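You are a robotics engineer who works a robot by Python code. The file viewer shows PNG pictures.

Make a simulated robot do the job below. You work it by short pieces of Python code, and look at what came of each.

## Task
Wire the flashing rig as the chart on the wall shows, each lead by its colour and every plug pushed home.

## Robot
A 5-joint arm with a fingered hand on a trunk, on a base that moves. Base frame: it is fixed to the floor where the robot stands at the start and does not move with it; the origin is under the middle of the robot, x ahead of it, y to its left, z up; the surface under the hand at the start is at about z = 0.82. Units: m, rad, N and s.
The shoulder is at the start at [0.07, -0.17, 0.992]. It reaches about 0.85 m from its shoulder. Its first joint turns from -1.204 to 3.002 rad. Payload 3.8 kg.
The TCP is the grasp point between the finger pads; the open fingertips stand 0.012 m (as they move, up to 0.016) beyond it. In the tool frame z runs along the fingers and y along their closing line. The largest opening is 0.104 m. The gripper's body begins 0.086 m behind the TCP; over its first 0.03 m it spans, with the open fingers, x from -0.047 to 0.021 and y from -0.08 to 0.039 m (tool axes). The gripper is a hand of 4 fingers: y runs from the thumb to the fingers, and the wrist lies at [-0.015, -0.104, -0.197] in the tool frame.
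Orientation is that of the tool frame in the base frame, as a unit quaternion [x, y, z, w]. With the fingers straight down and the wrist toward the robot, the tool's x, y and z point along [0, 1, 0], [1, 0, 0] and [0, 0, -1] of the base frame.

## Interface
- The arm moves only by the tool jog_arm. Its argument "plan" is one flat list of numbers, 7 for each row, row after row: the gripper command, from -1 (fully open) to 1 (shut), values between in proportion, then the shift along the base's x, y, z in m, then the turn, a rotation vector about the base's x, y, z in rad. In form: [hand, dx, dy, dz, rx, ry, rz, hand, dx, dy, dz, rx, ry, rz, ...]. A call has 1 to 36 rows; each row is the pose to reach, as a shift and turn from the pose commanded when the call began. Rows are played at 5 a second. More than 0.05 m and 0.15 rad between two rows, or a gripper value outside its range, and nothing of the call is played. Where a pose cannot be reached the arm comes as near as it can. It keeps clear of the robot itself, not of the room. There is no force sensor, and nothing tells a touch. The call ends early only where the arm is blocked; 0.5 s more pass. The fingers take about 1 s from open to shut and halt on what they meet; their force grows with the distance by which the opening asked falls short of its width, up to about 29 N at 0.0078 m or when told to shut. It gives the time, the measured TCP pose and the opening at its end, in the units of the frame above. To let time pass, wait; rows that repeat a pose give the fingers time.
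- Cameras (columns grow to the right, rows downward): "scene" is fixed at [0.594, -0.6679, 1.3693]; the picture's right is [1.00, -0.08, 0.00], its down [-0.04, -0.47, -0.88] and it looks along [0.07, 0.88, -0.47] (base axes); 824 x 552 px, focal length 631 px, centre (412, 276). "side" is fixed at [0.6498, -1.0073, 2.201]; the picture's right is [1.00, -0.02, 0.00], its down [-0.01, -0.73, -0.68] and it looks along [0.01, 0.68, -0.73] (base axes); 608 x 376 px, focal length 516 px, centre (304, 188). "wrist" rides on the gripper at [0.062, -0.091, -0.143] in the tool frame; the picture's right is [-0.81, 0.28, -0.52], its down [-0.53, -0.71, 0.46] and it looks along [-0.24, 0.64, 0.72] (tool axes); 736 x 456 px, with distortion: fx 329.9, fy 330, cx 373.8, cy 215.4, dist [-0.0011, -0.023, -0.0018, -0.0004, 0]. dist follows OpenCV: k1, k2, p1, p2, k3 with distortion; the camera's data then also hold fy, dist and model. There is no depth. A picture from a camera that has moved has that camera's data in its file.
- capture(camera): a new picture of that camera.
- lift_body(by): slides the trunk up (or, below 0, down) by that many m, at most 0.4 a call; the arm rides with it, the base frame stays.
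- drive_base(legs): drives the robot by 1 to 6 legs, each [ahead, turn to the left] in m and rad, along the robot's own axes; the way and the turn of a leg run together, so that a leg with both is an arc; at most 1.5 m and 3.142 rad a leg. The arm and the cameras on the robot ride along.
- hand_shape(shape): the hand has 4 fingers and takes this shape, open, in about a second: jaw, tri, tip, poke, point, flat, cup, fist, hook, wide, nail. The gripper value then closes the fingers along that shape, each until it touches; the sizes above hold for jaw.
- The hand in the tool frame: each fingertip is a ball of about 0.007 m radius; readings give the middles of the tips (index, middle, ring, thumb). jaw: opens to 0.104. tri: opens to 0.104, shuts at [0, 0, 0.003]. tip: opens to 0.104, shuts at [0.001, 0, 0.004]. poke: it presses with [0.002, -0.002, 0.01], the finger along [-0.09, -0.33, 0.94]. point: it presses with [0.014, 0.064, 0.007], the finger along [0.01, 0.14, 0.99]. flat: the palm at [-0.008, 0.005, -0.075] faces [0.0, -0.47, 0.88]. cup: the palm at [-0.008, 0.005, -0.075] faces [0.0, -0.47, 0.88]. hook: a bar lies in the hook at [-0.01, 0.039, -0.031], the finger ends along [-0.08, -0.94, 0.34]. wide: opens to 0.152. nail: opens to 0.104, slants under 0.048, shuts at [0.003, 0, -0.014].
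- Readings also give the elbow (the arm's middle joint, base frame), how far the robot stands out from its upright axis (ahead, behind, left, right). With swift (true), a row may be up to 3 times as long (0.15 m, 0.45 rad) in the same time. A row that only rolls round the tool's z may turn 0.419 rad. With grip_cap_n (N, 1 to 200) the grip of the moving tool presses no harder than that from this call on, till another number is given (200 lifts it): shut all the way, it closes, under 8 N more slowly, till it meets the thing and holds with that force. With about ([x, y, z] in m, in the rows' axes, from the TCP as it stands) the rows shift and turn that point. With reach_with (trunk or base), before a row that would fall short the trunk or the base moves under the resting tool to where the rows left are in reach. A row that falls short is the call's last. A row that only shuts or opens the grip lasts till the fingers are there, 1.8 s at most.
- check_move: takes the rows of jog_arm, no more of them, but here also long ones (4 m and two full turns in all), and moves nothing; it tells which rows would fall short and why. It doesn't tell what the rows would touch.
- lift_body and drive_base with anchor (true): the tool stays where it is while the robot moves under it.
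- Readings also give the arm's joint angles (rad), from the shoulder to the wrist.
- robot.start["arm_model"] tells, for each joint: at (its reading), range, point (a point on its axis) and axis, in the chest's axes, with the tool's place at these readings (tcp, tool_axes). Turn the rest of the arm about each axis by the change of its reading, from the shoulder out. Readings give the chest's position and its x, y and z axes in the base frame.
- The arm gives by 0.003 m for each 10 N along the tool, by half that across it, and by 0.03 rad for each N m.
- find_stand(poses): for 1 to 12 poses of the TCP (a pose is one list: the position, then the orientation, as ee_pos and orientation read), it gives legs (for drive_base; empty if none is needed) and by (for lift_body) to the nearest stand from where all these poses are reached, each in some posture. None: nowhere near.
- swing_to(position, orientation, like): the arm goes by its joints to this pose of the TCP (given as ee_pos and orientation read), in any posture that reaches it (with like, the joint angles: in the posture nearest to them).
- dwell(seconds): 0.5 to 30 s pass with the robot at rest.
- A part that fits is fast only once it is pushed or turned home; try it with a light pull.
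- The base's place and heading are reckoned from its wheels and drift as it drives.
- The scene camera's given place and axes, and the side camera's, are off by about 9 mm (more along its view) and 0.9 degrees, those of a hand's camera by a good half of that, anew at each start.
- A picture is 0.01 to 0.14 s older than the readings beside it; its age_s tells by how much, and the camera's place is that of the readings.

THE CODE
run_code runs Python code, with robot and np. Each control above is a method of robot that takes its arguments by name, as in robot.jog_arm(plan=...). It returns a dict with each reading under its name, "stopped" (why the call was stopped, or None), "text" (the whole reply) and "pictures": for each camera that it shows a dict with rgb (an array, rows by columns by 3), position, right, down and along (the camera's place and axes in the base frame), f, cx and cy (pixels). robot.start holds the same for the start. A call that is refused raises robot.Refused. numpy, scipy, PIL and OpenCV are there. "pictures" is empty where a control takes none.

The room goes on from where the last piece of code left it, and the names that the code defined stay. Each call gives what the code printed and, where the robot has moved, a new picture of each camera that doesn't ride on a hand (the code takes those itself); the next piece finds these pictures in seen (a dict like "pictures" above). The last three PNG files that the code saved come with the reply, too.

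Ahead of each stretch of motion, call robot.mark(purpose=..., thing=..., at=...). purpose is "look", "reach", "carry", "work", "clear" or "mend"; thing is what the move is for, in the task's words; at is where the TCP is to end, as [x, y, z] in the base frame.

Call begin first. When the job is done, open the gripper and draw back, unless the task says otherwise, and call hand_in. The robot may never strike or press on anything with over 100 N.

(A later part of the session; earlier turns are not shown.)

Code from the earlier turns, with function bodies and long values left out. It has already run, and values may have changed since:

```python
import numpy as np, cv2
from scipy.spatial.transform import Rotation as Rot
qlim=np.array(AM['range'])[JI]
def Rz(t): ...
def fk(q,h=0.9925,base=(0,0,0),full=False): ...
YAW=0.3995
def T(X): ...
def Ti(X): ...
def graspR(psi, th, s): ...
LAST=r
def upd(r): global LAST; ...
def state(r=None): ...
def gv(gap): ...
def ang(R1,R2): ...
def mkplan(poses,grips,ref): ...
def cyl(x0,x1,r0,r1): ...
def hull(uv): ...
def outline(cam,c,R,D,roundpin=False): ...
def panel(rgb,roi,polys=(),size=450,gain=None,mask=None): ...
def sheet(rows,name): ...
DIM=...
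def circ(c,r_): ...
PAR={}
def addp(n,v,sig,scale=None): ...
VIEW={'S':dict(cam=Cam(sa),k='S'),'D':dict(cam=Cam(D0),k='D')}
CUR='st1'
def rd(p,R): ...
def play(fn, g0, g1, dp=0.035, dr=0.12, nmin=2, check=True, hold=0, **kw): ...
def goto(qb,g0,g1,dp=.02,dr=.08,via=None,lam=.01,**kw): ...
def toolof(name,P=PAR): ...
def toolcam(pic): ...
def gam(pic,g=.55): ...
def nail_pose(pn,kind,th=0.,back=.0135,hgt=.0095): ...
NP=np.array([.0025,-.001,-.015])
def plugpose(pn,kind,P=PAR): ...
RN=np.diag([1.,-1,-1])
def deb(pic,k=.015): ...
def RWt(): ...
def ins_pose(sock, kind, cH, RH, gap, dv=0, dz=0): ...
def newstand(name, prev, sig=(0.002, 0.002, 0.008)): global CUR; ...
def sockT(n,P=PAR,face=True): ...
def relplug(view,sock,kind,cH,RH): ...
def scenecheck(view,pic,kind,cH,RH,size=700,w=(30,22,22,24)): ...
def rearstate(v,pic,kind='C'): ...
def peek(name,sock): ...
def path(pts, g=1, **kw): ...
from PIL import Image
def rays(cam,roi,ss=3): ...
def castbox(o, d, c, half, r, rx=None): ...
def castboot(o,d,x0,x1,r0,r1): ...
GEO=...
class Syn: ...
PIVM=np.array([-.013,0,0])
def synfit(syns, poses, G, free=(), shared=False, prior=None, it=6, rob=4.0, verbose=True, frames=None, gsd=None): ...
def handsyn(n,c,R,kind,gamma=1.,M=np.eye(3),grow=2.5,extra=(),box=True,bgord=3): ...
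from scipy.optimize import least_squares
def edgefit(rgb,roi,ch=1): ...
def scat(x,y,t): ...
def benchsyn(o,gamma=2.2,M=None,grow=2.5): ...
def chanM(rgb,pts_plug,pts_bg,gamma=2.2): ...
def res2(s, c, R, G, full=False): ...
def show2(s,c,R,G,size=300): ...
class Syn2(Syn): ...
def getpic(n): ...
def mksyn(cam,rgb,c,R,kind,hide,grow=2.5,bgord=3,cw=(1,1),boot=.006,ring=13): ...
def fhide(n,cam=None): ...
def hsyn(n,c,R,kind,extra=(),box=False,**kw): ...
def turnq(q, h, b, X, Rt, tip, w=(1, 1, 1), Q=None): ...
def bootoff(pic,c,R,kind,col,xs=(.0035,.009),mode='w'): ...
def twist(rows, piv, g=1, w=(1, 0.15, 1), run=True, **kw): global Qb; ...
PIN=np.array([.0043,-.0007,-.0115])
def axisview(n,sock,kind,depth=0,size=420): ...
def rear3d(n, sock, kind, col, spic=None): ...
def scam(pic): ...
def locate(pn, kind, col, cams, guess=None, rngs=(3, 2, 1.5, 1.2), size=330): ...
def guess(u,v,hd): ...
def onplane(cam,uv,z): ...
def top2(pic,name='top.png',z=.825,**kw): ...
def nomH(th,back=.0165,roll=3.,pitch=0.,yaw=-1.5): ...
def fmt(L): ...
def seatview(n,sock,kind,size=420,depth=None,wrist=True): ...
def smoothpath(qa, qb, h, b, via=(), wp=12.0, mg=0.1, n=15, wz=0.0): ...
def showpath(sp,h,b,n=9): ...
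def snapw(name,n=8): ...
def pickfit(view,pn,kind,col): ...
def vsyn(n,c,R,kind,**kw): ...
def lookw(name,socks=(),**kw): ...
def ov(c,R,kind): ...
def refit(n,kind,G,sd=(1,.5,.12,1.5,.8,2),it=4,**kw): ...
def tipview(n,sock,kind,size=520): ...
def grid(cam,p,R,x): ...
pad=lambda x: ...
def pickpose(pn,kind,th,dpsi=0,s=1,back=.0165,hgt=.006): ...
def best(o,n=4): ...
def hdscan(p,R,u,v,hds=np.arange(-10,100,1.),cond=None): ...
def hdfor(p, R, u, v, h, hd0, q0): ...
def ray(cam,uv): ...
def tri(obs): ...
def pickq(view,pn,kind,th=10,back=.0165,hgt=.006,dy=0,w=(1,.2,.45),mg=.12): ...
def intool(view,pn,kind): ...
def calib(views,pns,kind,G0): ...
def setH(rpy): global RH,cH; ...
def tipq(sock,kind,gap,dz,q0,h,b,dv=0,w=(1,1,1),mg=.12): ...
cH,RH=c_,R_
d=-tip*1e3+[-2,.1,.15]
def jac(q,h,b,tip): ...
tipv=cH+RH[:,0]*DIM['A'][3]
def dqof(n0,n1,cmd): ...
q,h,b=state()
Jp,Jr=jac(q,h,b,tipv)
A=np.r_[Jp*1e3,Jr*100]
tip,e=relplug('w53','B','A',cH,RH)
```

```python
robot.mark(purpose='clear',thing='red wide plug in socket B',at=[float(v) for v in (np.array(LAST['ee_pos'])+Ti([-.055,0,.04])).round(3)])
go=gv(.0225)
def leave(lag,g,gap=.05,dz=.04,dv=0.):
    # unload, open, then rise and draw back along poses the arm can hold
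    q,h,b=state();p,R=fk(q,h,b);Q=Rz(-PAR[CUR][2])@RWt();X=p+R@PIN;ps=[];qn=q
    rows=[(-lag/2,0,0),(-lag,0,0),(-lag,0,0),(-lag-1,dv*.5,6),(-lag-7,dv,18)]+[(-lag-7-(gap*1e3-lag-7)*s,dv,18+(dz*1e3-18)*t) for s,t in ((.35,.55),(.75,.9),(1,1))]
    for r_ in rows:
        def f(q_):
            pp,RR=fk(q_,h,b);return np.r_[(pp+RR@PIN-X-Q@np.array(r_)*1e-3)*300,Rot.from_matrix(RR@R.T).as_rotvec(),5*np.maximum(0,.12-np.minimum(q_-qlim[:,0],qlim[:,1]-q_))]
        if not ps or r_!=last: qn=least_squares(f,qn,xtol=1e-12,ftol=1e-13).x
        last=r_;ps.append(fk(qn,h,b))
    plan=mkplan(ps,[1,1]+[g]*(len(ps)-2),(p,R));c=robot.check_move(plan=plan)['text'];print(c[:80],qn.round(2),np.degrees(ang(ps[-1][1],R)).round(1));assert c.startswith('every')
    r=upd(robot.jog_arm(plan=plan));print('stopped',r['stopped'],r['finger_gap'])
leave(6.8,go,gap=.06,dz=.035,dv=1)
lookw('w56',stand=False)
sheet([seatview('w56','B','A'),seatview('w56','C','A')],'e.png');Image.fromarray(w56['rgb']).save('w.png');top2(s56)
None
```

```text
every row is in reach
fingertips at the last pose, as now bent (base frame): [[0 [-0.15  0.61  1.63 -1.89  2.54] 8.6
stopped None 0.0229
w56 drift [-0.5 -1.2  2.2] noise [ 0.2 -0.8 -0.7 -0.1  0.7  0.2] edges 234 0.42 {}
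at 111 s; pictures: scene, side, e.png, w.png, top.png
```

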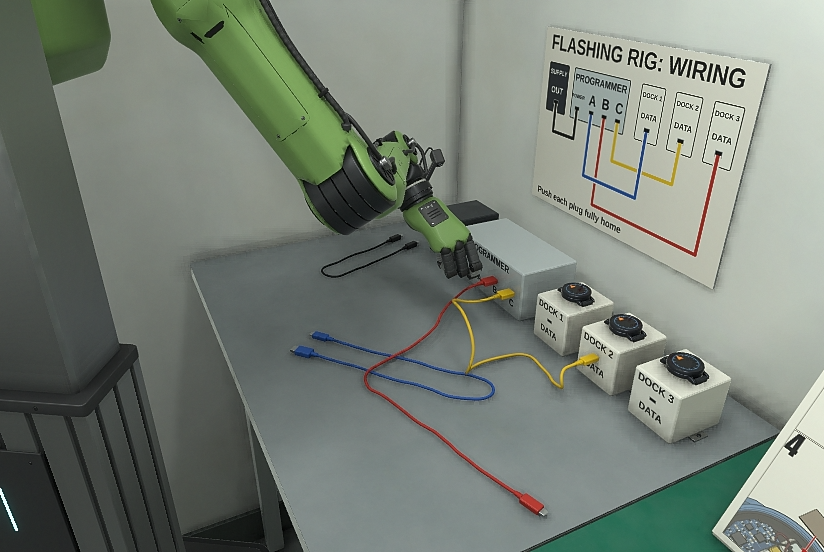

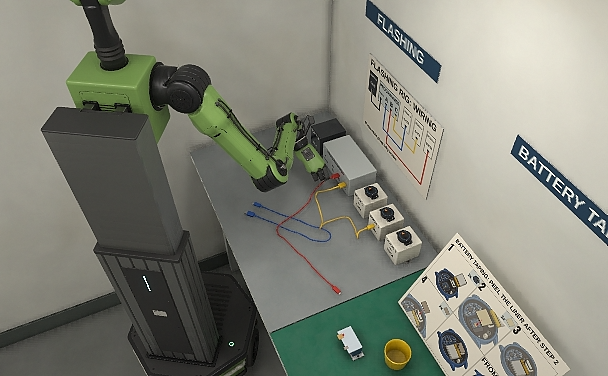

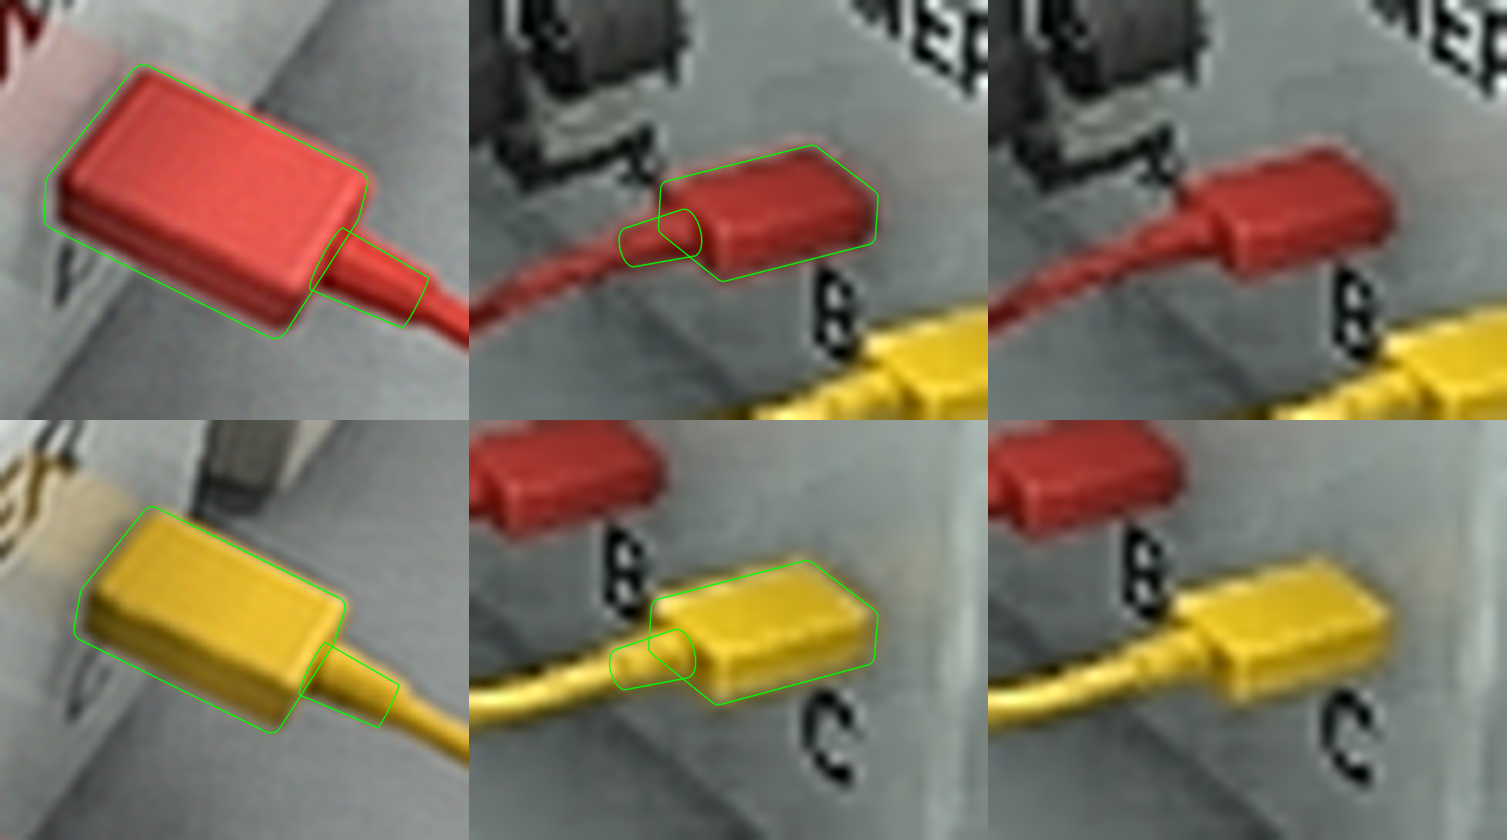

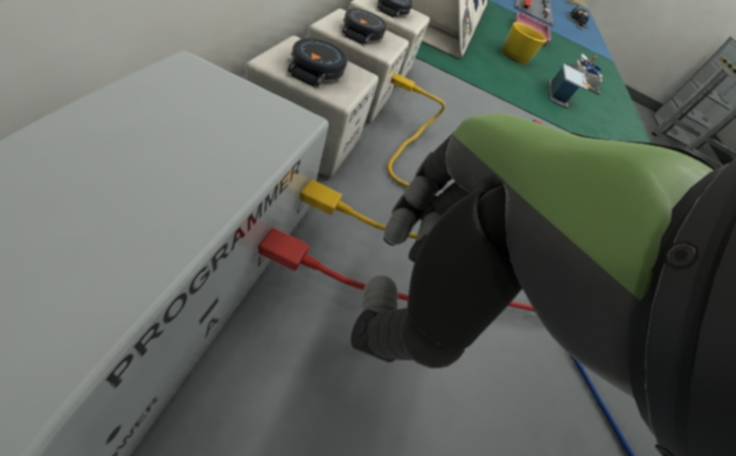

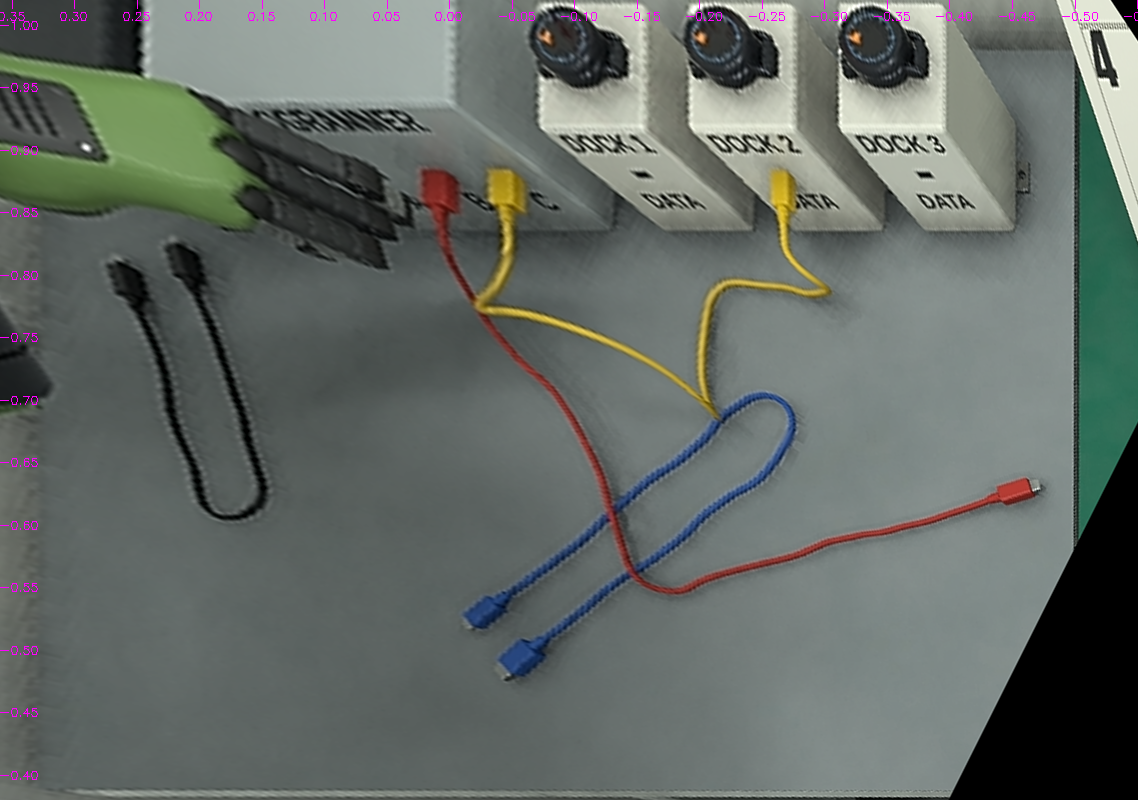

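```python
addp('prC2',PAR['prC'].copy(),[.01,.01,.2]);locate('prC2','C','r',[(scam(s56),[],True)],rngs=(3,2,1.2))
q,h,b=state();ub=T(np.r_[b[:2],0]);hd,qq,e=hdfor(*rd(*pickpose('prC2','C',10)),ub[0],ub[1],h,9,np.array([.5,.5,.6,-1.7,2.7]));print(hd,qq,e)
p,R=pickpose('prC2','C',10);robot.mark(purpose='reach',thing='red small plug',at=[float(v) for v in p.round(3)])
r=upd(robot.drive_base(legs=[[0,float(np.radians(hd)+YAW-b[2])]]));print(r['stopped']);newstand('st7','st6',(.003,.003,.008));q,h,b=state();print(q,h,T(np.r_[b[:2],0]),np.degrees(b[2]-YAW),T(np.array(LAST['ee_pos'])))
def hoverq(pn,kind,q0,hgt=.036,th=10,back=.0165,w=(1,.2,.45),mg=.12):
    q,h,b=state();p,R=nail_pose(pn,kind,np.radians(th),back,hgt);X=p+R@NP;Rp=R@graspR(0,np.radians(th),1).T
    def f(q_):
        pp,RR=fk(q_,h,b);return np.r_[(pp+RR@NP-X)*300,Rp.T@Rot.from_matrix(RR@R.T).as_rotvec()*w,3*np.maximum(0,mg-np.minimum(q_-qlim[:,0],qlim[:,1]-q_))]
    r=least_squares(f,q0,xtol=1e-12,ftol=1e-13);e=np.degrees(r.fun[3:6]/w);print('q',r.x.round(2),'roll, lean, yaw',(e*[1,-1,1]+[0,th,0]).round(1));return r.x
hoverq('prC2','C',qq,.006);qg=hoverq('prC2','C',qq);pb=fk(qg,h,b)[0];sp=smoothpath(q,qg,h,b,[pb+[0,0,.03]]);showpath(sp,h,b,5)
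play(lambda t: fk(sp(t),h,b),go,go,dp=.03,dr=.11)
snapw('w57');sheet([pickfit('w57','prC2','C','r')],'e.png');Image.fromarray(w57['rgb']).save('w.png')
```

```text
prC2 middle [ 0.6269 -0.4523  0.8252] heading -73.1 rms 0.07
8.762275091183543 [ 0.4305  0.4371  0.6889 -1.7088  2.754 ] 1.5543122344752192e-13
None
[-0.131  0.614  1.616 -1.89   2.529] 1.401 [ 0.1955 -0.0327  0.    ] 8.873992009827349 [ 0.5625 -0.4771  0.8884]
q [ 0.42  0.44  0.7  -1.71  2.76] roll, lean, yaw [-0.  10.3  0. ]
q [ 0.34  0.46  0.93 -1.85  2.79] roll, lean, yaw [-0.1 13.1  0.3]
[-0.13  0.61  1.62 -1.89  2.53] [ 0.564 -0.478  0.89 ] z [ 0.17 -0.21 -0.96] hd -43 wrist [ 0.59 -0.35  1.07] cam [ 0.65 -0.42  1.04] elb [ 0.31 -0.38  1.12]
[ 0.01  0.55  1.47 -1.88  2.59] [ 0.597 -0.463  0.877] z [ 0.19 -0.2  -0.96] hd -52 wrist [ 0.63 -0.35  1.07] cam [ 0.68 -0.42  1.03] elb [ 0.35 -0.36  1.11]
[ 0.13  0.5   1.3  -1.87  2.66] [ 0.616 -0.454  0.863] z [ 0.17 -0.19 -0.97] hd -59 wrist [ 0.66 -0.35  1.05] cam [ 0.7  -0.43  1.02] elb [ 0.38 -0.34  1.11]
[ 0.24  0.47  1.11 -1.86  2.72] [ 0.624 -0.451  0.851] z [ 0.13 -0.2  -0.97] hd -66 wrist [ 0.69 -0.35  1.04] cam [ 0.71 -0.44  1.01] elb [ 0.41 -0.33  1.11]
[ 0.34  0.46  0.93 -1.85  2.79] [ 0.625 -0.45   0.842] z [ 0.06 -0.22 -0.97] hd -73 wrist [ 0.71 -0.36  1.03] cam [ 0.72 -0.45  1.  ] elb [ 0.44 -0.32  1.12]
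7 rows; stopped None err mm (bench axes) [-0.5834  0.454  -3.2251] deg 0.23 gap 0.0229 h 1.401
prC2w middle [ 0.628  -0.4522  0.8252] heading -72.1 rms 0.12
at 116 s; pictures: scene, side, e.png, w.png
```

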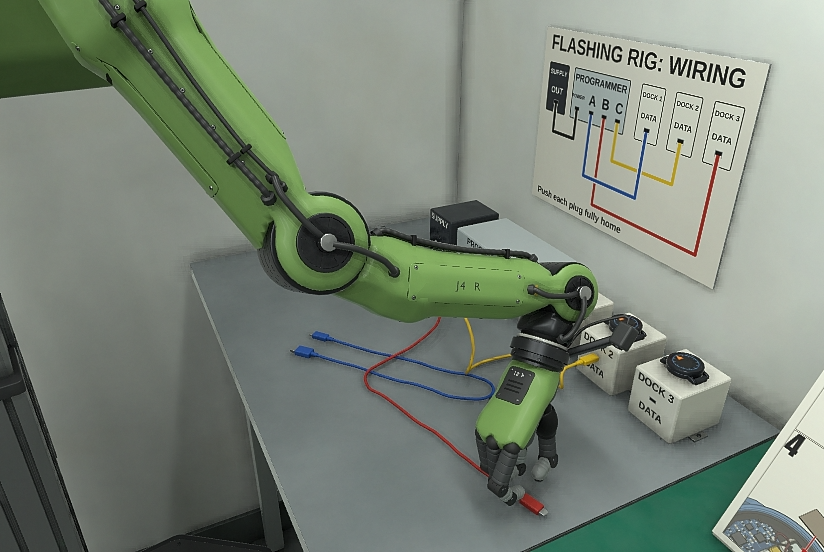

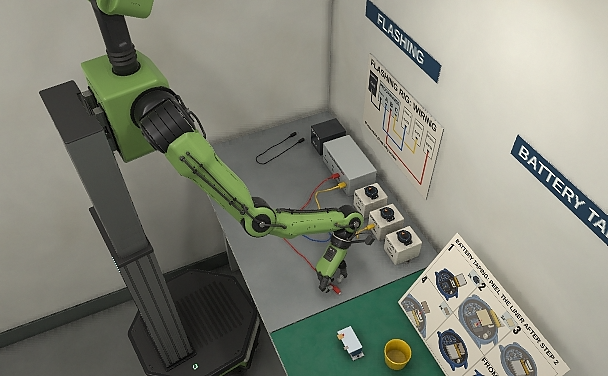

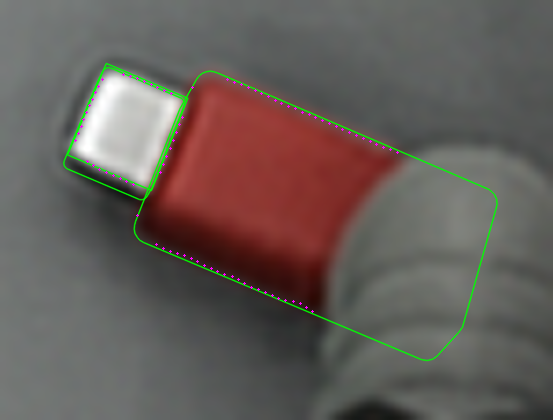

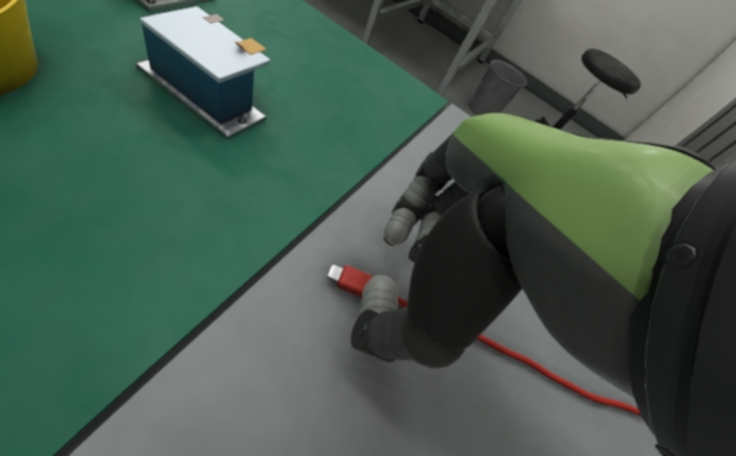

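```python
print(LAST['ee_pos'],fk(*state())[0],toolof('w57')[0])
qg=pickq('w57','prC2w','C',back=.016);goto(qg,go,go,dp=.009)
snapw('w58');print(LAST['ee_pos'],LAST['fingertips'][0],LAST['fingertips'][3]);pn=pickfit('w58','prC2w','C','r');cb,Rb=intool('w58','prC2ww','C')
sheet([pn+[panel(deb(w58)['rgb'],[320,200,430,310],[],420)]],'e.png')
```

```text
[0.7503, -0.1713, 0.8391] [ 0.7504 -0.1716  0.8418] [ 0.7502 -0.1715  0.8402]
q [ 0.42  0.44  0.71 -1.71  2.74] roll, lean, yaw [ 0.   9.9 -0. ] tcp z 0.814
6 rows; stopped None err mm (bench axes) [-0.604  -0.4568 -1.2772] deg 0.41 gap 0.023 h 1.401
[0.7517, -0.1716, 0.8127] [0.0033, 0.0185, -0.0139] [0.0019, -0.0193, -0.0156]
prC2ww middle [ 0.6277 -0.4525  0.8252] heading -71.7 rms 0.17
plug in tool: mid [  4.29  -0.98 -11.04] rpy [-0.1 10.2  0.8]
at 117 s; pictures: scene, side, e.png
```

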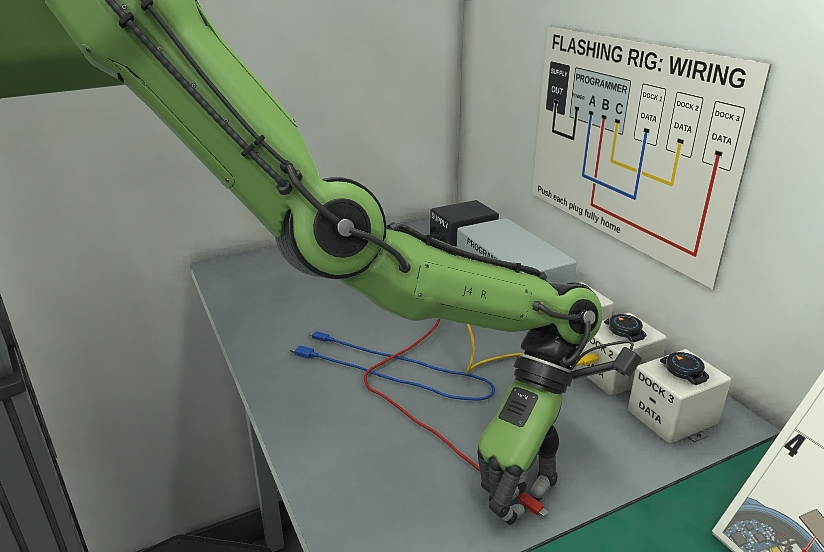

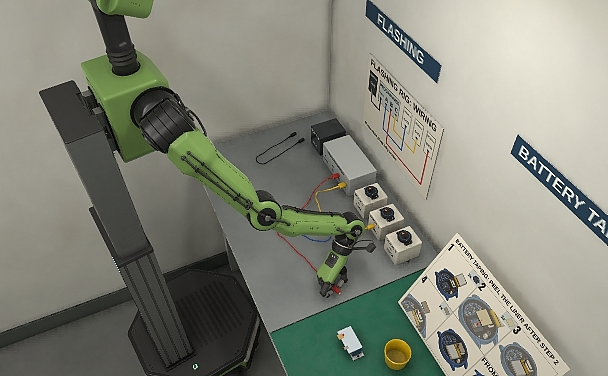

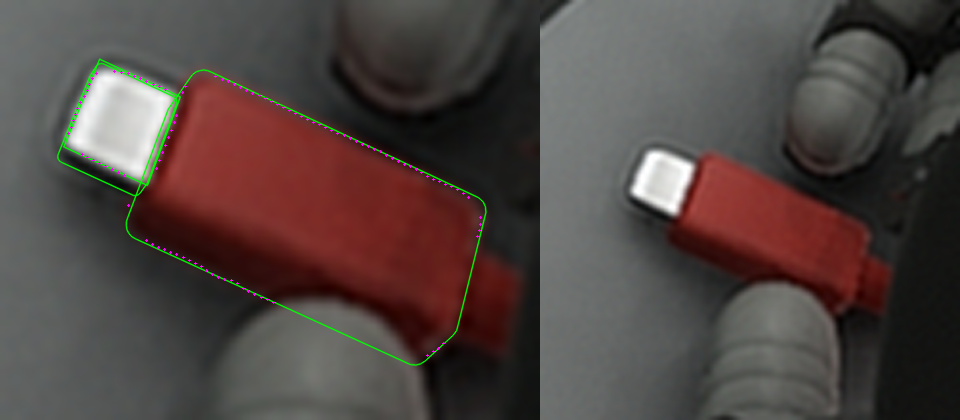

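```python
r=upd(robot.jog_arm(plan=[1,0,0,0,0,0,0],grip_cap_n=5));print(r['finger_gap'],r['fingertips'][0],r['fingertips'][3])
robot.mark(purpose='carry',thing='red small plug to dock 3',at=[float(v) for v in (RWt()@(sockT('d3')+[-.024,0,-.012])).round(3)])
KIND,COL='C','r';cH,RH=cb,Rb
twist([(0,0,6,0,0,0),(0,0,13,0,0,0),(0,0,22,0,0,0),(0,0,33,0,0,0),(0,0,42,0,0,0)],PIN,w=(1,1,1),grip_cap_n=22)
snapw('w59')
GH,cb,Rb=calib(['w57','w58'],['prC2w','prC2ww'],'C',dict(GEO['C'],r=1.7,sig=1.15,l=6.5))
s_=hsyn('w59',cb,Rb,'C',cw=(.6,1),bgord=4);o_,_=synfit([s_],[(cb,Rb)],GH,prior=([0,-.3,.35,3.5,0,0],[3,1.5,.4,3,3,5]),it=5);cH,RH=o_[0]
sheet([[panel(gam(deb(x),.7),[330,210,420,300],ov(cH,RH,'C') if x is w59 else [],480) for x in (w58,w59)]+scenecheck('w59',s59,'C',cH,RH,480,(26,26,26,22))[:1],s_.show(cH,RH,GH,330)],'e.png')
```

```text
0.0128 [0.0025, 0.012, -0.0132] [0.002, -0.0141, -0.0149]
last row: turn [-1.9  1.3  0.6] q [ 0.35  0.47  0.95 -1.91  2.74] margin 0.1
stopped None gap 0.0082 [0.0029, 0.0103, -0.0133] [0.0033, -0.013, -0.0142]
mid [ 754.64 -172.92  825.22] tip [ 767.39 -187.68  825.22] rpy [163.7  74.9   0. ] sd [0.08 0.07 0.   0.   0.   0.28] rms 0.94
mid [ 754.48 -173.1   825.22] tip [ 767.05 -188.01  825.22] rpy [163.2  75.9   0. ] sd [0.06 0.05 0.   0.   0.   0.21] rms 1.05
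{'L': (np.float64(25.79), np.float64(0.12)), 'W': (np.float64(13.33), np.float64(0.15)), 'H': (np.float64(6.97), np.float64(0.21)), 'r': (np.float64(2.42), np.float64(0.11)), 'l': (np.float64(5.85), np.float64(0.05)), 'w': (np.float64(7.95), np.float64(0.09)), 'h': (np.float64(2.41), np.float64(0.2)), 'b0': (np.float64(3.23), np.float64(0.25))}
on bench, in tool [  4.76  -0.92 -10.95] [-0.2 10.2 -0.3]
mid [ 4.65 -0.07 -9.97] tip [23.27  0.74 -7.14] rpy [-2.4  8.7 -2.3] sd [0.05 0.11 0.15 0.98 0.51 0.34] rms 1.65
at 120 s; pictures: scene, side, e.png
```

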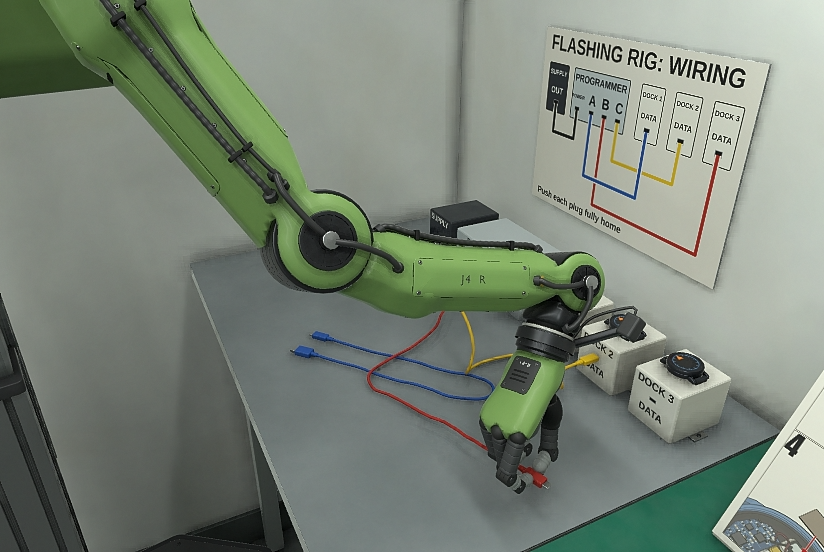

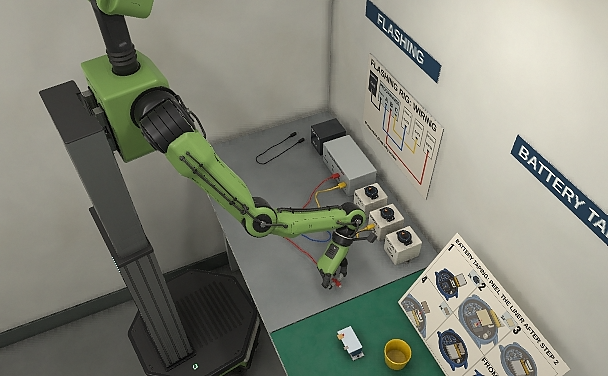

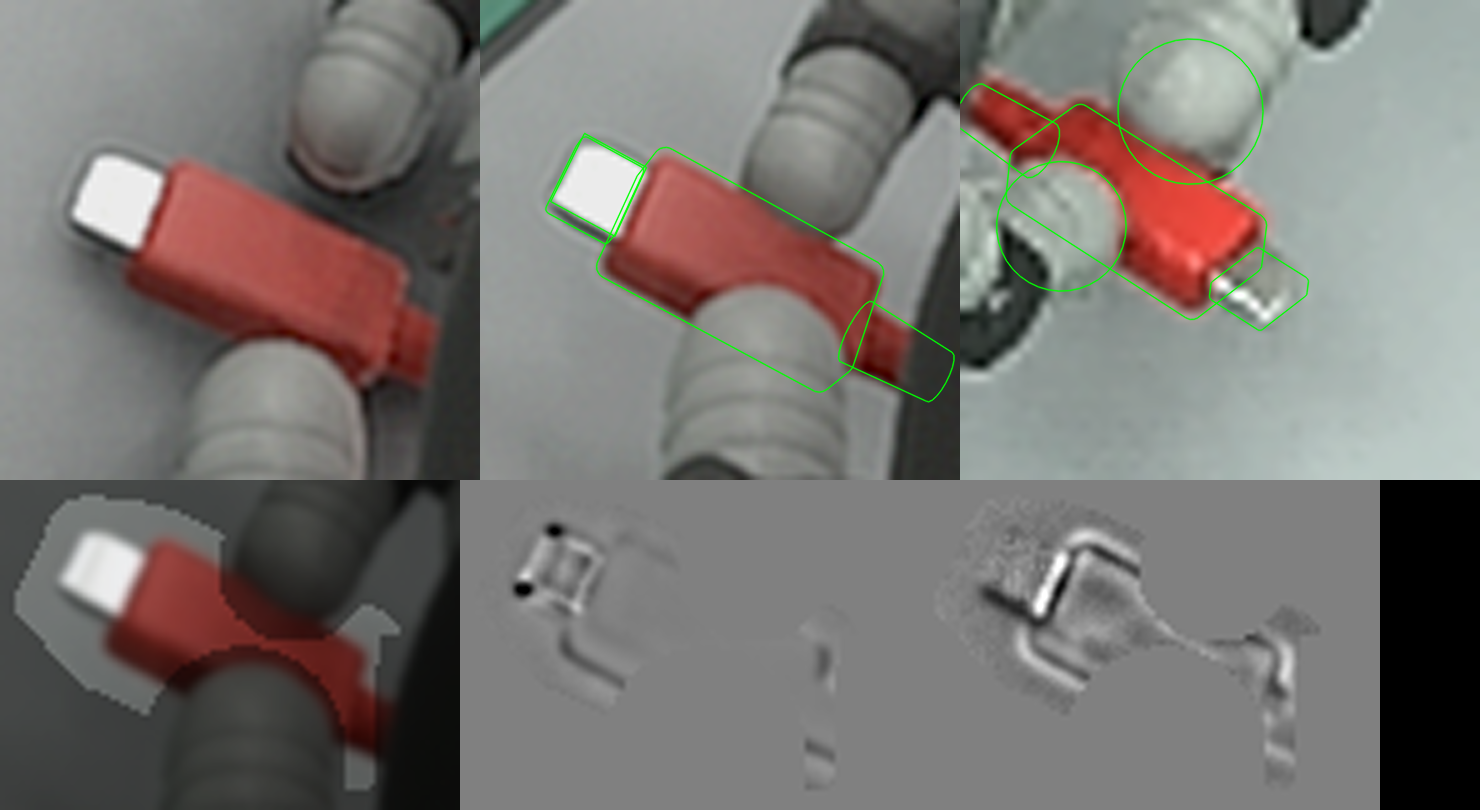

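```python
_basis0=Syn.basis
def basis2(s,c,R,G):
    o=(R.T@(s.cam.o-c)*1e3).astype(np.float32);d=s.d@R.astype(np.float32);px=np.linalg.norm(o+[10,0,0])/s.cam.K[0,0]/s.ss*1.3;al=lambda dm: np.clip(.5-dm/px,0,1).astype(np.float32)
    dm,n,p=castbox(o,d,np.array([-G['L']/2,0,0]),[G['L']/2,G['W']/2,G['H']/2],G['r']);ab=al(dm);nx,ny,nz=n.T;x,y,z=p.T;one=np.ones_like(x);top=np.clip(nz,0,1)**2;sd=ny**2
    Fb=np.stack([one,nx,ny,nz,nx*nx,sd,ny*nz,nx*nz,nx*ny,top*x,top*x*x,top*x**3,top*y,top*x*y,top*x**4,top*x**5,sd*x,sd*x*x,sd*x**3,sd*z],1)
    dm,n,p=castbox(o,d,np.array([G['l']/2-1,0,0]),[G['l']/2+1,G['w']/2,G['h']/2],G['rs'],G.get('rx',.15));xx=p[:,0]*(G['l']/2+1)+G['l']/2-1
    t_=-o[0]/np.where(np.abs(d[:,0])<1e-4,1e-4,d[:,0]);as_=al(dm)*np.clip(.5+xx/px,0,1);nx,ny,nz=n.T;x,y,z=p.T;top=np.clip(nz,0,1)**2;sd=ny**2
    Fs=np.stack([one,nx,sd,ny*nz,top*x,top*y,top*x*x,top*x**3,top*x**4,top*x*y],1)
    dm,sg,ss_=castboot(o,d,-G['L'],-G['L']-9.5,G['b0'],G['b1']);at=al(dm);ss_=np.clip(ss_,0,1);Ft=np.stack([one,sg,sg*sg,ss_],1)
    if o[0]>-G['L']/2: ws=as_;wb=ab*(1-as_);wt=at*(1-ab)*(1-as_)
    else: wt=at*(ss_>0);wb=ab*(1-wt);ws=as_*(1-ab)*(1-wt)
    w0=1-ws-wb-wt;B=np.concatenate([Fb*wb[:,None],Fs*ws[:,None],Ft*wt[:,None],s.BG*w0[:,None]],1).reshape(*s.sh,-1).astype(np.float32)
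    B=B.reshape(s.hw[0],s.ss,s.hw[1],s.ss,-1).mean((1,3));out=[]
    for sg0 in (G['sig'],G.get('sigc',G['sig'])):
        k=cv2.getGaussianKernel(11,np.sqrt(max(sg0**2-1/12,.05)));out.append(cv2.sepFilter2D(B,-1,k,k).reshape(s.hw[0]*s.hw[1],-1).astype(float))
    return out
def res3(s,c,R,G,full=False):
    # channel 0: luminance; channel 1: the plug's colour, with a blur of its own
    Bs=s.basis(c,R,G);n=Bs[0].shape[1];Y=s.Y[s.m]*s.w[:,None];out=[]
    l0=np.full(n,.02);l0[4:9]=1;l0[[0,20,30,34]]=1e-5
    l1=np.full(n,.02);l1[4:9]=3;l1[21:30]=3;l1[35:]=3;l1[[0,20,30,34]]=1e-5
    for j,(B,l) in enumerate(zip(Bs,(l0,l1))):
        A=B[s.m]*s.w[:,None];co=np.linalg.solve(A.T@A+np.diag(l),A.T@Y[:,j]);out.append(B@co if full else (A@co-Y[:,j])*s.cw[j])
    return np.stack(out,1)
class Syn3(Syn):
    basis=basis2;res=res3;show=show2
def mksyn3(cam,rgb,c,R,kind,hide,gamma,grow=2.5,bgord=4,cw=(1,1),boot=.006):
    D=DIM[kind];ol=np.concatenate(outline(cam,c,R,D,kind=='K')+[cam(c+cyl(-D[0],-D[0]-boot,.0033,.0029)@R.T)]);roi=np.r_[np.floor(ol.min(0))-10,np.ceil(ol.max(0))+10]
    gr=lambda pl: hull(np.concatenate([circ(p_,grow) for p_ in np.array(pl,float)]))
    pp=cam(c+np.array([[-x,y,D[2]/2] for x in (.002,.003,.004,.005) for y in (-.003,0,.003)])@R.T);t=cam(c+R[:,0]*D[3])[0]-cam(c)[0];t/=np.linalg.norm(t);pb=[cam(c+R[:,0]*D[3])[0]+t*7+np.array([-t[1],t[0]])*k for k in range(-6,7,2)]
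    M=chanM(rgb,pp,pb,gamma);M[0]=[.3,.59,.11];s=Syn3(cam,rgb,roi,[gr(pl) for pl in hide],gamma,M,bgord,keep=hull(ol));s.cw=np.array(cw,float)*100/np.percentile(s.Y[s.m],90,axis=0);return s
G3=dict(L=25.,W=12.5,H=7.,r=1.3,l=6.7,w=8.3,h=2.5,rs=.9,rx=.9,b0=3.2,b1=2.7,sig=1.1,sigc=1.3);rows=[]
for g_ in (1.,1.6,2.2):
    s_=mksyn3(toolcam(w59),w59['rgb'],cH,RH,'C',fhide('w59'),g_);print('gamma',g_)
    o_,G_=synfit([s_],[(cH,RH)],G3,free=('L','W','H','r','l','w','rx','sig','sigc'),prior=([0,0,-.3,4,0,0],[3,1.5,.1,3,1,5]),it=6,gsd=dict(H=.3,r=.5,rx=.3));rows.append(s_.show(*o_[0],G_,300))
sheet(rows,'syn.png')
```

```text
gamma 1.0
mid [  4.52  -0.46 -10.27] tip [23.98  0.64 -7.37] rpy [ 4.8  8.3 -3.6] sd [0.05 0.06 0.09 1.44 0.41 0.3 ] rms 0.96
{'L': (np.float64(25.84), np.float64(0.09)), 'W': (np.float64(13.18), np.float64(0.24)), 'H': (np.float64(7.02), np.float64(0.19)), 'r': (np.float64(1.68), np.float64(0.1)), 'l': (np.float64(6.61), np.float64(0.06)), 'w': (np.float64(9.18), np.float64(0.14)), 'rx': (np.float64(1.42), np.float64(0.27)), 'sig': (np.float64(0.95), np.float64(0.03)), 'sigc': (np.float64(1.51), np.float64(0.04))}
gamma 1.6
mid [  4.69  -0.53 -10.29] tip [24.13  0.6  -7.31] rpy [ 3.6  8.6 -3.6] sd [0.05 0.07 0.09 1.53 0.46 0.32] rms 1.26
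{'L': (np.float64(26.05), np.float64(0.11)), 'W': (np.float64(13.28), np.float64(0.26)), 'H': (np.float64(7.22), np.float64(0.21)), 'r': (np.float64(1.82), np.float64(0.12)), 'l': (np.float64(6.42), np.float64(0.06)), 'w': (np.float64(8.99), np.float64(0.15)), 'rx': (np.float64(1.43), np.float64(0.26)), 'sig': (np.float64(0.91), np.float64(0.03)), 'sigc': (np.float64(1.61), np.float64(0.05))}
gamma 2.2
mid [  4.77  -0.56 -10.28] tip [24.17  0.66 -7.1 ] rpy [ 4.   9.2 -3.9] sd [0.06 0.09 0.09 1.63 0.52 0.35] rms 1.75
{'L': (np.float64(26.11), np.float64(0.16)), 'W': (np.float64(13.39), np.float64(0.32)), 'H': (np.float64(7.27), np.float64(0.22)), 'r': (np.float64(1.84), np.float64(0.15)), 'l': (np.float64(6.38), np.float64(0.07)), 'w': (np.float64(8.95), np.float64(0.17)), 'rx': (np.float64(1.0), np.float64(0.25)), 'sig': (np.float64(0.87), np.float64(0.03)), 'sigc': (np.float64(1.66), np.float64(0.07))}
at 120 s; pictures: syn.png
```

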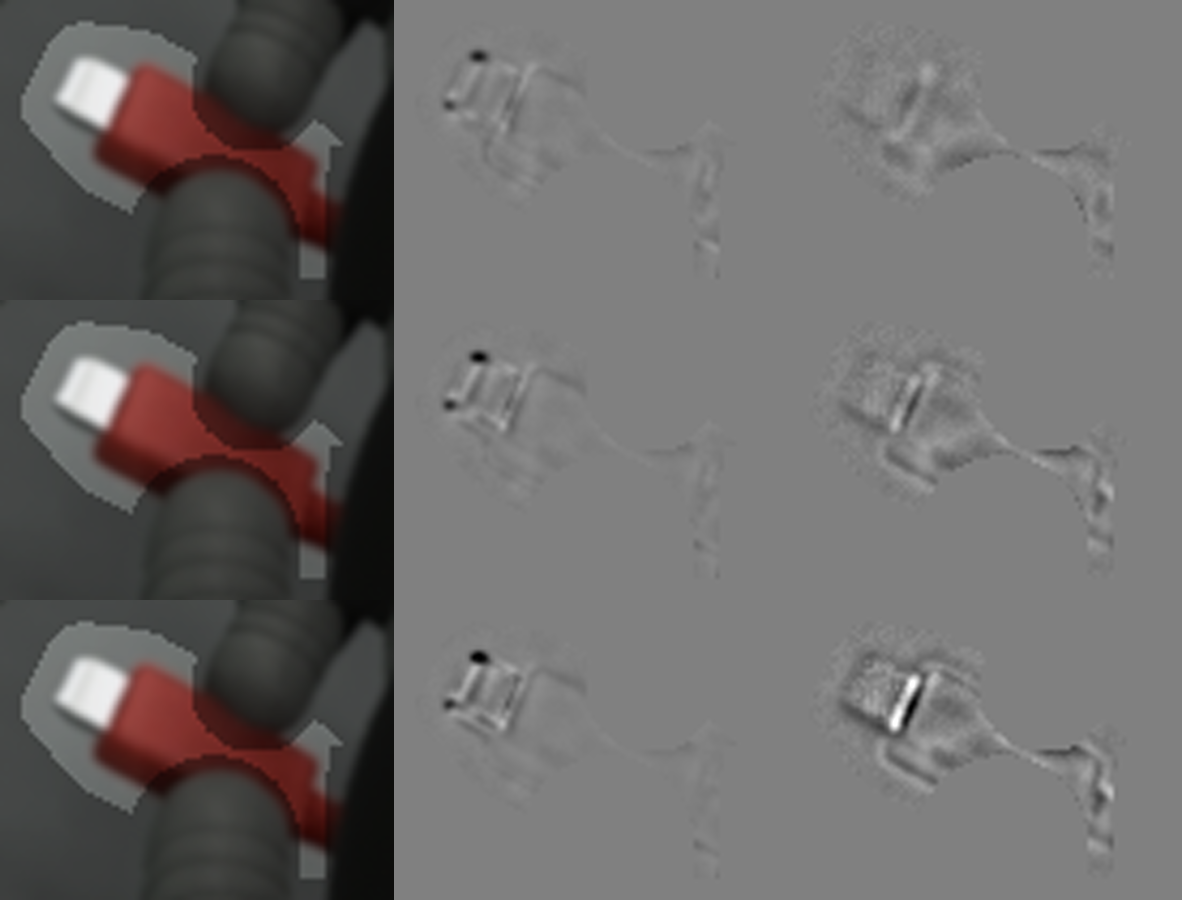

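```python
def mksyn(cam,rgb,c,R,kind,hide,**kw): return mksyn3(cam,rgb,c,R,kind,hide,1.,**kw)
def calib(views,pns,kind,G0,free=('L','W','H','r','l','w','b0')):
    ps=[plugpose(pn,kind) for pn in pns];sy=[vsyn(n,*p_,kind,cw=(.5,1),bgord=5) for n,p_ in zip(views,ps)]
    out,G=synfit(sy,ps,G0,free=free,prior=(np.zeros(6),[3,3,1e-4,1e-4,1e-4,8]),it=5,gsd=dict(L=.5,W=.5,H=.3,r=.3,l=.5,w=.4,h=.3,b0=.4))
    p,R=toolof(views[-1]);c,Rp=R.T@(out[-1][0]-p),R.T@out[-1][1];print('on bench, in tool',((c+Rp@PIVM)*1e3).round(2),np.degrees(Rot.from_matrix(RN.T@Rp).as_rotvec()).round(1));return G,c,Rp,sy[-1].show(*out[-1],G,300)
GC=dict(L=25.7,W=13.,H=7.1,r=1.6,l=6.6,w=8.8,h=2.5,rs=.9,rx=1.2,b0=3.2,b1=2.7,sig=.95,sigc=1.5)
GH,cb,Rb,r0=calib(['w57','w58'],['prC2w','prC2ww'],'C',GC)
s_=hsyn('w59',cb,Rb,'C');o_,_=synfit([s_],[(cb,Rb)],GH,prior=([0,0,.35,2,0,0],[3,2,2,10,8,8]),it=6);cH,RH=o_[0]
def scenesyn(n,kind,extra=(),dxy=(0,0)):
    p,R=toolof(n);pic=globals()['s'+n[1:]];cs=scam(pic);ft=p+np.array(VIEW[n]['rd']['fingertips'])@R.T;k=lambda X: cs.K[0,0]/((X-cs.o)@cs.R[:,2])
    hd_=[hull(np.r_[circ(cs(ft[i])[0]+dxy,r_*k(ft[i])),circ(cs(ft[i]+R@[0,sg*.018,-.002])[0]+dxy,(r_+.001)*k(ft[i]))]) for i,r_,sg in ((0,.007,1),(3,.008,-1))]
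    return mksyn(cs,pic['rgb'],p+R@cH,R@RH,kind,hd_+list(extra),grow=1.2,bgord=2),(p,R)
ss,fr=scenesyn('w59','C',[[(495,455),(520,455),(520,490),(495,490)]])
o2,G_=synfit([ss],[(cH,RH)],dict(GH,sig=.4,sigc=.7),free=('sig','sigc'),frames=[fr],prior=(np.zeros(6),[1,1,1,8,8,8]),it=6,gsd=dict(sig=.1,sigc=.2))
sheet([r0,s_.show(cH,RH,GH,300),ss.show(fr[0]+fr[1]@o2[0][0],fr[1]@o2[0][1],G_,300)],'syn.png')
```

```text
mid [ 754.54 -172.36  825.22] tip [ 767.23 -187.29  825.22] rpy [163.4  75.6   0. ] sd [0.05 0.05 0.   0.   0.   0.17] rms 0.84
mid [ 754.36 -172.68  825.22] tip [ 767.09 -187.58  825.22] rpy [163.5  75.3   0. ] sd [0.05 0.05 0.   0.   0.   0.16] rms 1.57
{'L': (np.float64(25.44), np.float64(0.1)), 'W': (np.float64(13.29), np.float64(0.12)), 'H': (np.float64(7.13), np.float64(0.17)), 'r': (np.float64(1.96), np.float64(0.1)), 'l': (np.float64(6.79), np.float64(0.08)), 'w': (np.float64(9.0), np.float64(0.06)), 'b0': (np.float64(3.52), np.float64(0.17))}
on bench, in tool [  4.38  -1.09 -11.02] [-0.1 10.2  0.1]
mid [ 4.18  0.08 -9.57] tip [23.66  1.32 -6.27] rpy [ 1.6  9.5 -3.7] sd [0.08 0.15 0.21 0.63 0.46 0.31] rms 1.19
mid [  4.07  -0.66 -10.34] tip [23.44 -0.55 -6.27] rpy [-0.9 11.9 -0.2] sd [0.43 0.56 0.53 1.89 1.02 0.93] rms 2.24
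{'sig': (np.float64(0.38), np.float64(0.1)), 'sigc': (np.float64(0.99), np.float64(0.09))}
at 120 s; pictures: syn.png
```

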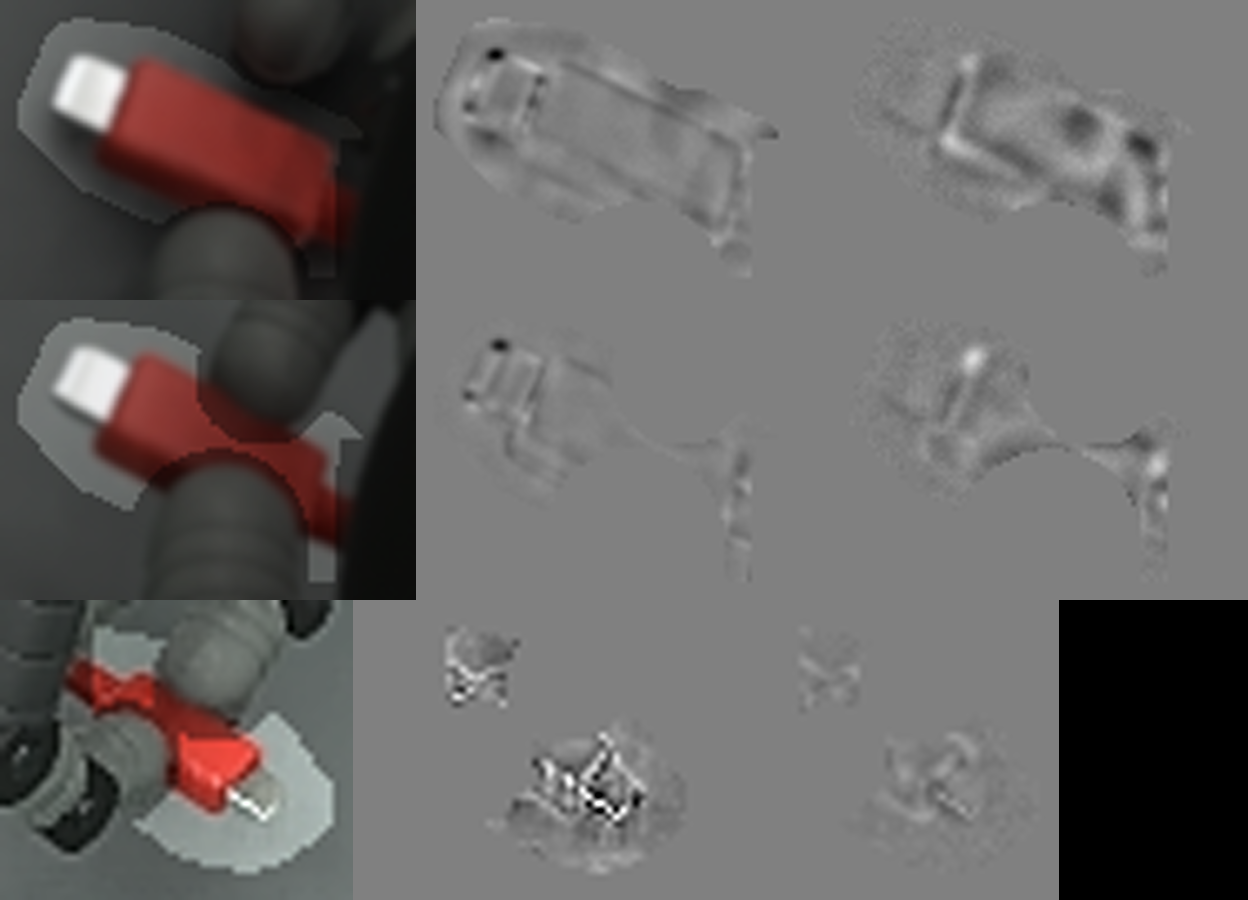

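```python
class Wrap:
    # a view with its own blur and its own frame
    def __init__(s,sy,fr,G,k=1.): s.sy=sy;s.fr=fr;s.G=G;s.m=sy.m;s.k=k
    w=property(lambda s: s.sy.w,lambda s,v: setattr(s.sy,'w',v))
    def res(s,c,R,G): return s.sy.res(s.fr[0]+s.fr[1]@c,s.fr[1]@R,dict(G,**s.G))
ws=Wrap(ss,fr,dict(sig=.38,sigc=1.))
o_,_=synfit([s_,ws],[(cb,Rb)],GH,shared=True,prior=([0,.5,.45,2,0,0],[3,2,.15,5,2,5]),it=6);cH,RH=o_[0]
q,h,b=state();ub=T(np.r_[b[:2],0])
hd,qi,e=hdfor(*rd(*ins_pose('d3','C',cH,RH,-.001)),ub[0],ub[1],h,31,np.array([.1,.73,.95,-1.26,2.]));print(hd,qi,e)
b2=np.r_[b[:2],np.radians(hd)+YAW]
qp=tipq('d3','C',.058,.012,qi,h,b2);tipq('d3','C',.006,0,qi,h,b2);tipq('d3','C',-.012,0,qi,h,b2)
showpath(lambda _: qp,h,b,1);showpath(lambda _: q,h,b2,1)
sp=smoothpath(q,qp,h,b2,[]);showpath(sp,h,b2,5)
```

```text
mid [  4.54  -0.64 -10.55] tip [24.08  0.41 -7.53] rpy [ 1.9  8.7 -3.2] sd [0.03 0.05 0.06 0.51 0.25 0.17] rms [1.18 2.4 ]
28.067087605968933 [ 0.1537  0.7033  0.9661 -1.2446  1.901 ] 2.220446049250313e-14
gap 0.058 q [-0.12  0.75  1.31 -1.4   2.07] turn [-4.2 -1.1 -0.3]
gap 0.006 q [ 0.12  0.71  1.01 -1.26  1.92] turn [-0.5 -0.1 -0.1]
gap -0.012 q [ 0.21  0.7   0.9  -1.21  1.87] turn [0.9 0.  0.2]
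[-0.12  0.75  1.31 -1.4   2.07] [ 0.6   -0.579  0.866] z [ 0.13 -0.15 -0.98] hd -16 wrist [ 0.59 -0.44  1.05] cam [ 0.67 -0.49  1.01] elb [ 0.33 -0.42  1.15]
[ 0.35  0.47  0.95 -1.91  2.74] [ 0.739 -0.287  0.856] z [ 0.1  -0.18 -0.98] hd -52 wrist [ 0.79 -0.18  1.04] cam [ 0.83 -0.25  1.01] elb [ 0.53 -0.22  1.13]
[ 0.35  0.47  0.95 -1.91  2.74] [ 0.739 -0.287  0.856] z [ 0.1  -0.18 -0.98] hd -52 wrist [ 0.79 -0.18  1.04] cam [ 0.83 -0.25  1.01] elb [ 0.53 -0.22  1.13]
[ 0.24  0.57  1.04 -1.8   2.57] [ 0.747 -0.347  0.86 ] z [ 0.15 -0.18 -0.97] hd -41 wrist [ 0.78 -0.22  1.05] cam [ 0.83 -0.29  1.01] elb [ 0.51 -0.27  1.13]
[ 0.12  0.64  1.14 -1.68  2.41] [ 0.752 -0.386  0.864] z [ 0.18 -0.16 -0.97] hd -27 wrist [ 0.75 -0.26  1.05] cam [ 0.82 -0.31  1.01] elb [ 0.49 -0.3   1.13]
[-0.    0.7   1.22 -1.54  2.24] [ 0.755 -0.409  0.865] z [ 0.19 -0.13 -0.97] hd -12 wrist [ 0.73 -0.28  1.05] cam [ 0.81 -0.31  1.01] elb [ 0.46 -0.33  1.14]
[-0.12  0.75  1.31 -1.4   2.07] [ 0.756 -0.416  0.866] z [ 0.17 -0.1  -0.98] hd 4 wrist [ 0.7  -0.29  1.05] cam [ 0.79 -0.31  1.01] elb [ 0.44 -0.35  1.15]
at 120 s; pictures: none, as the robot has not moved
```

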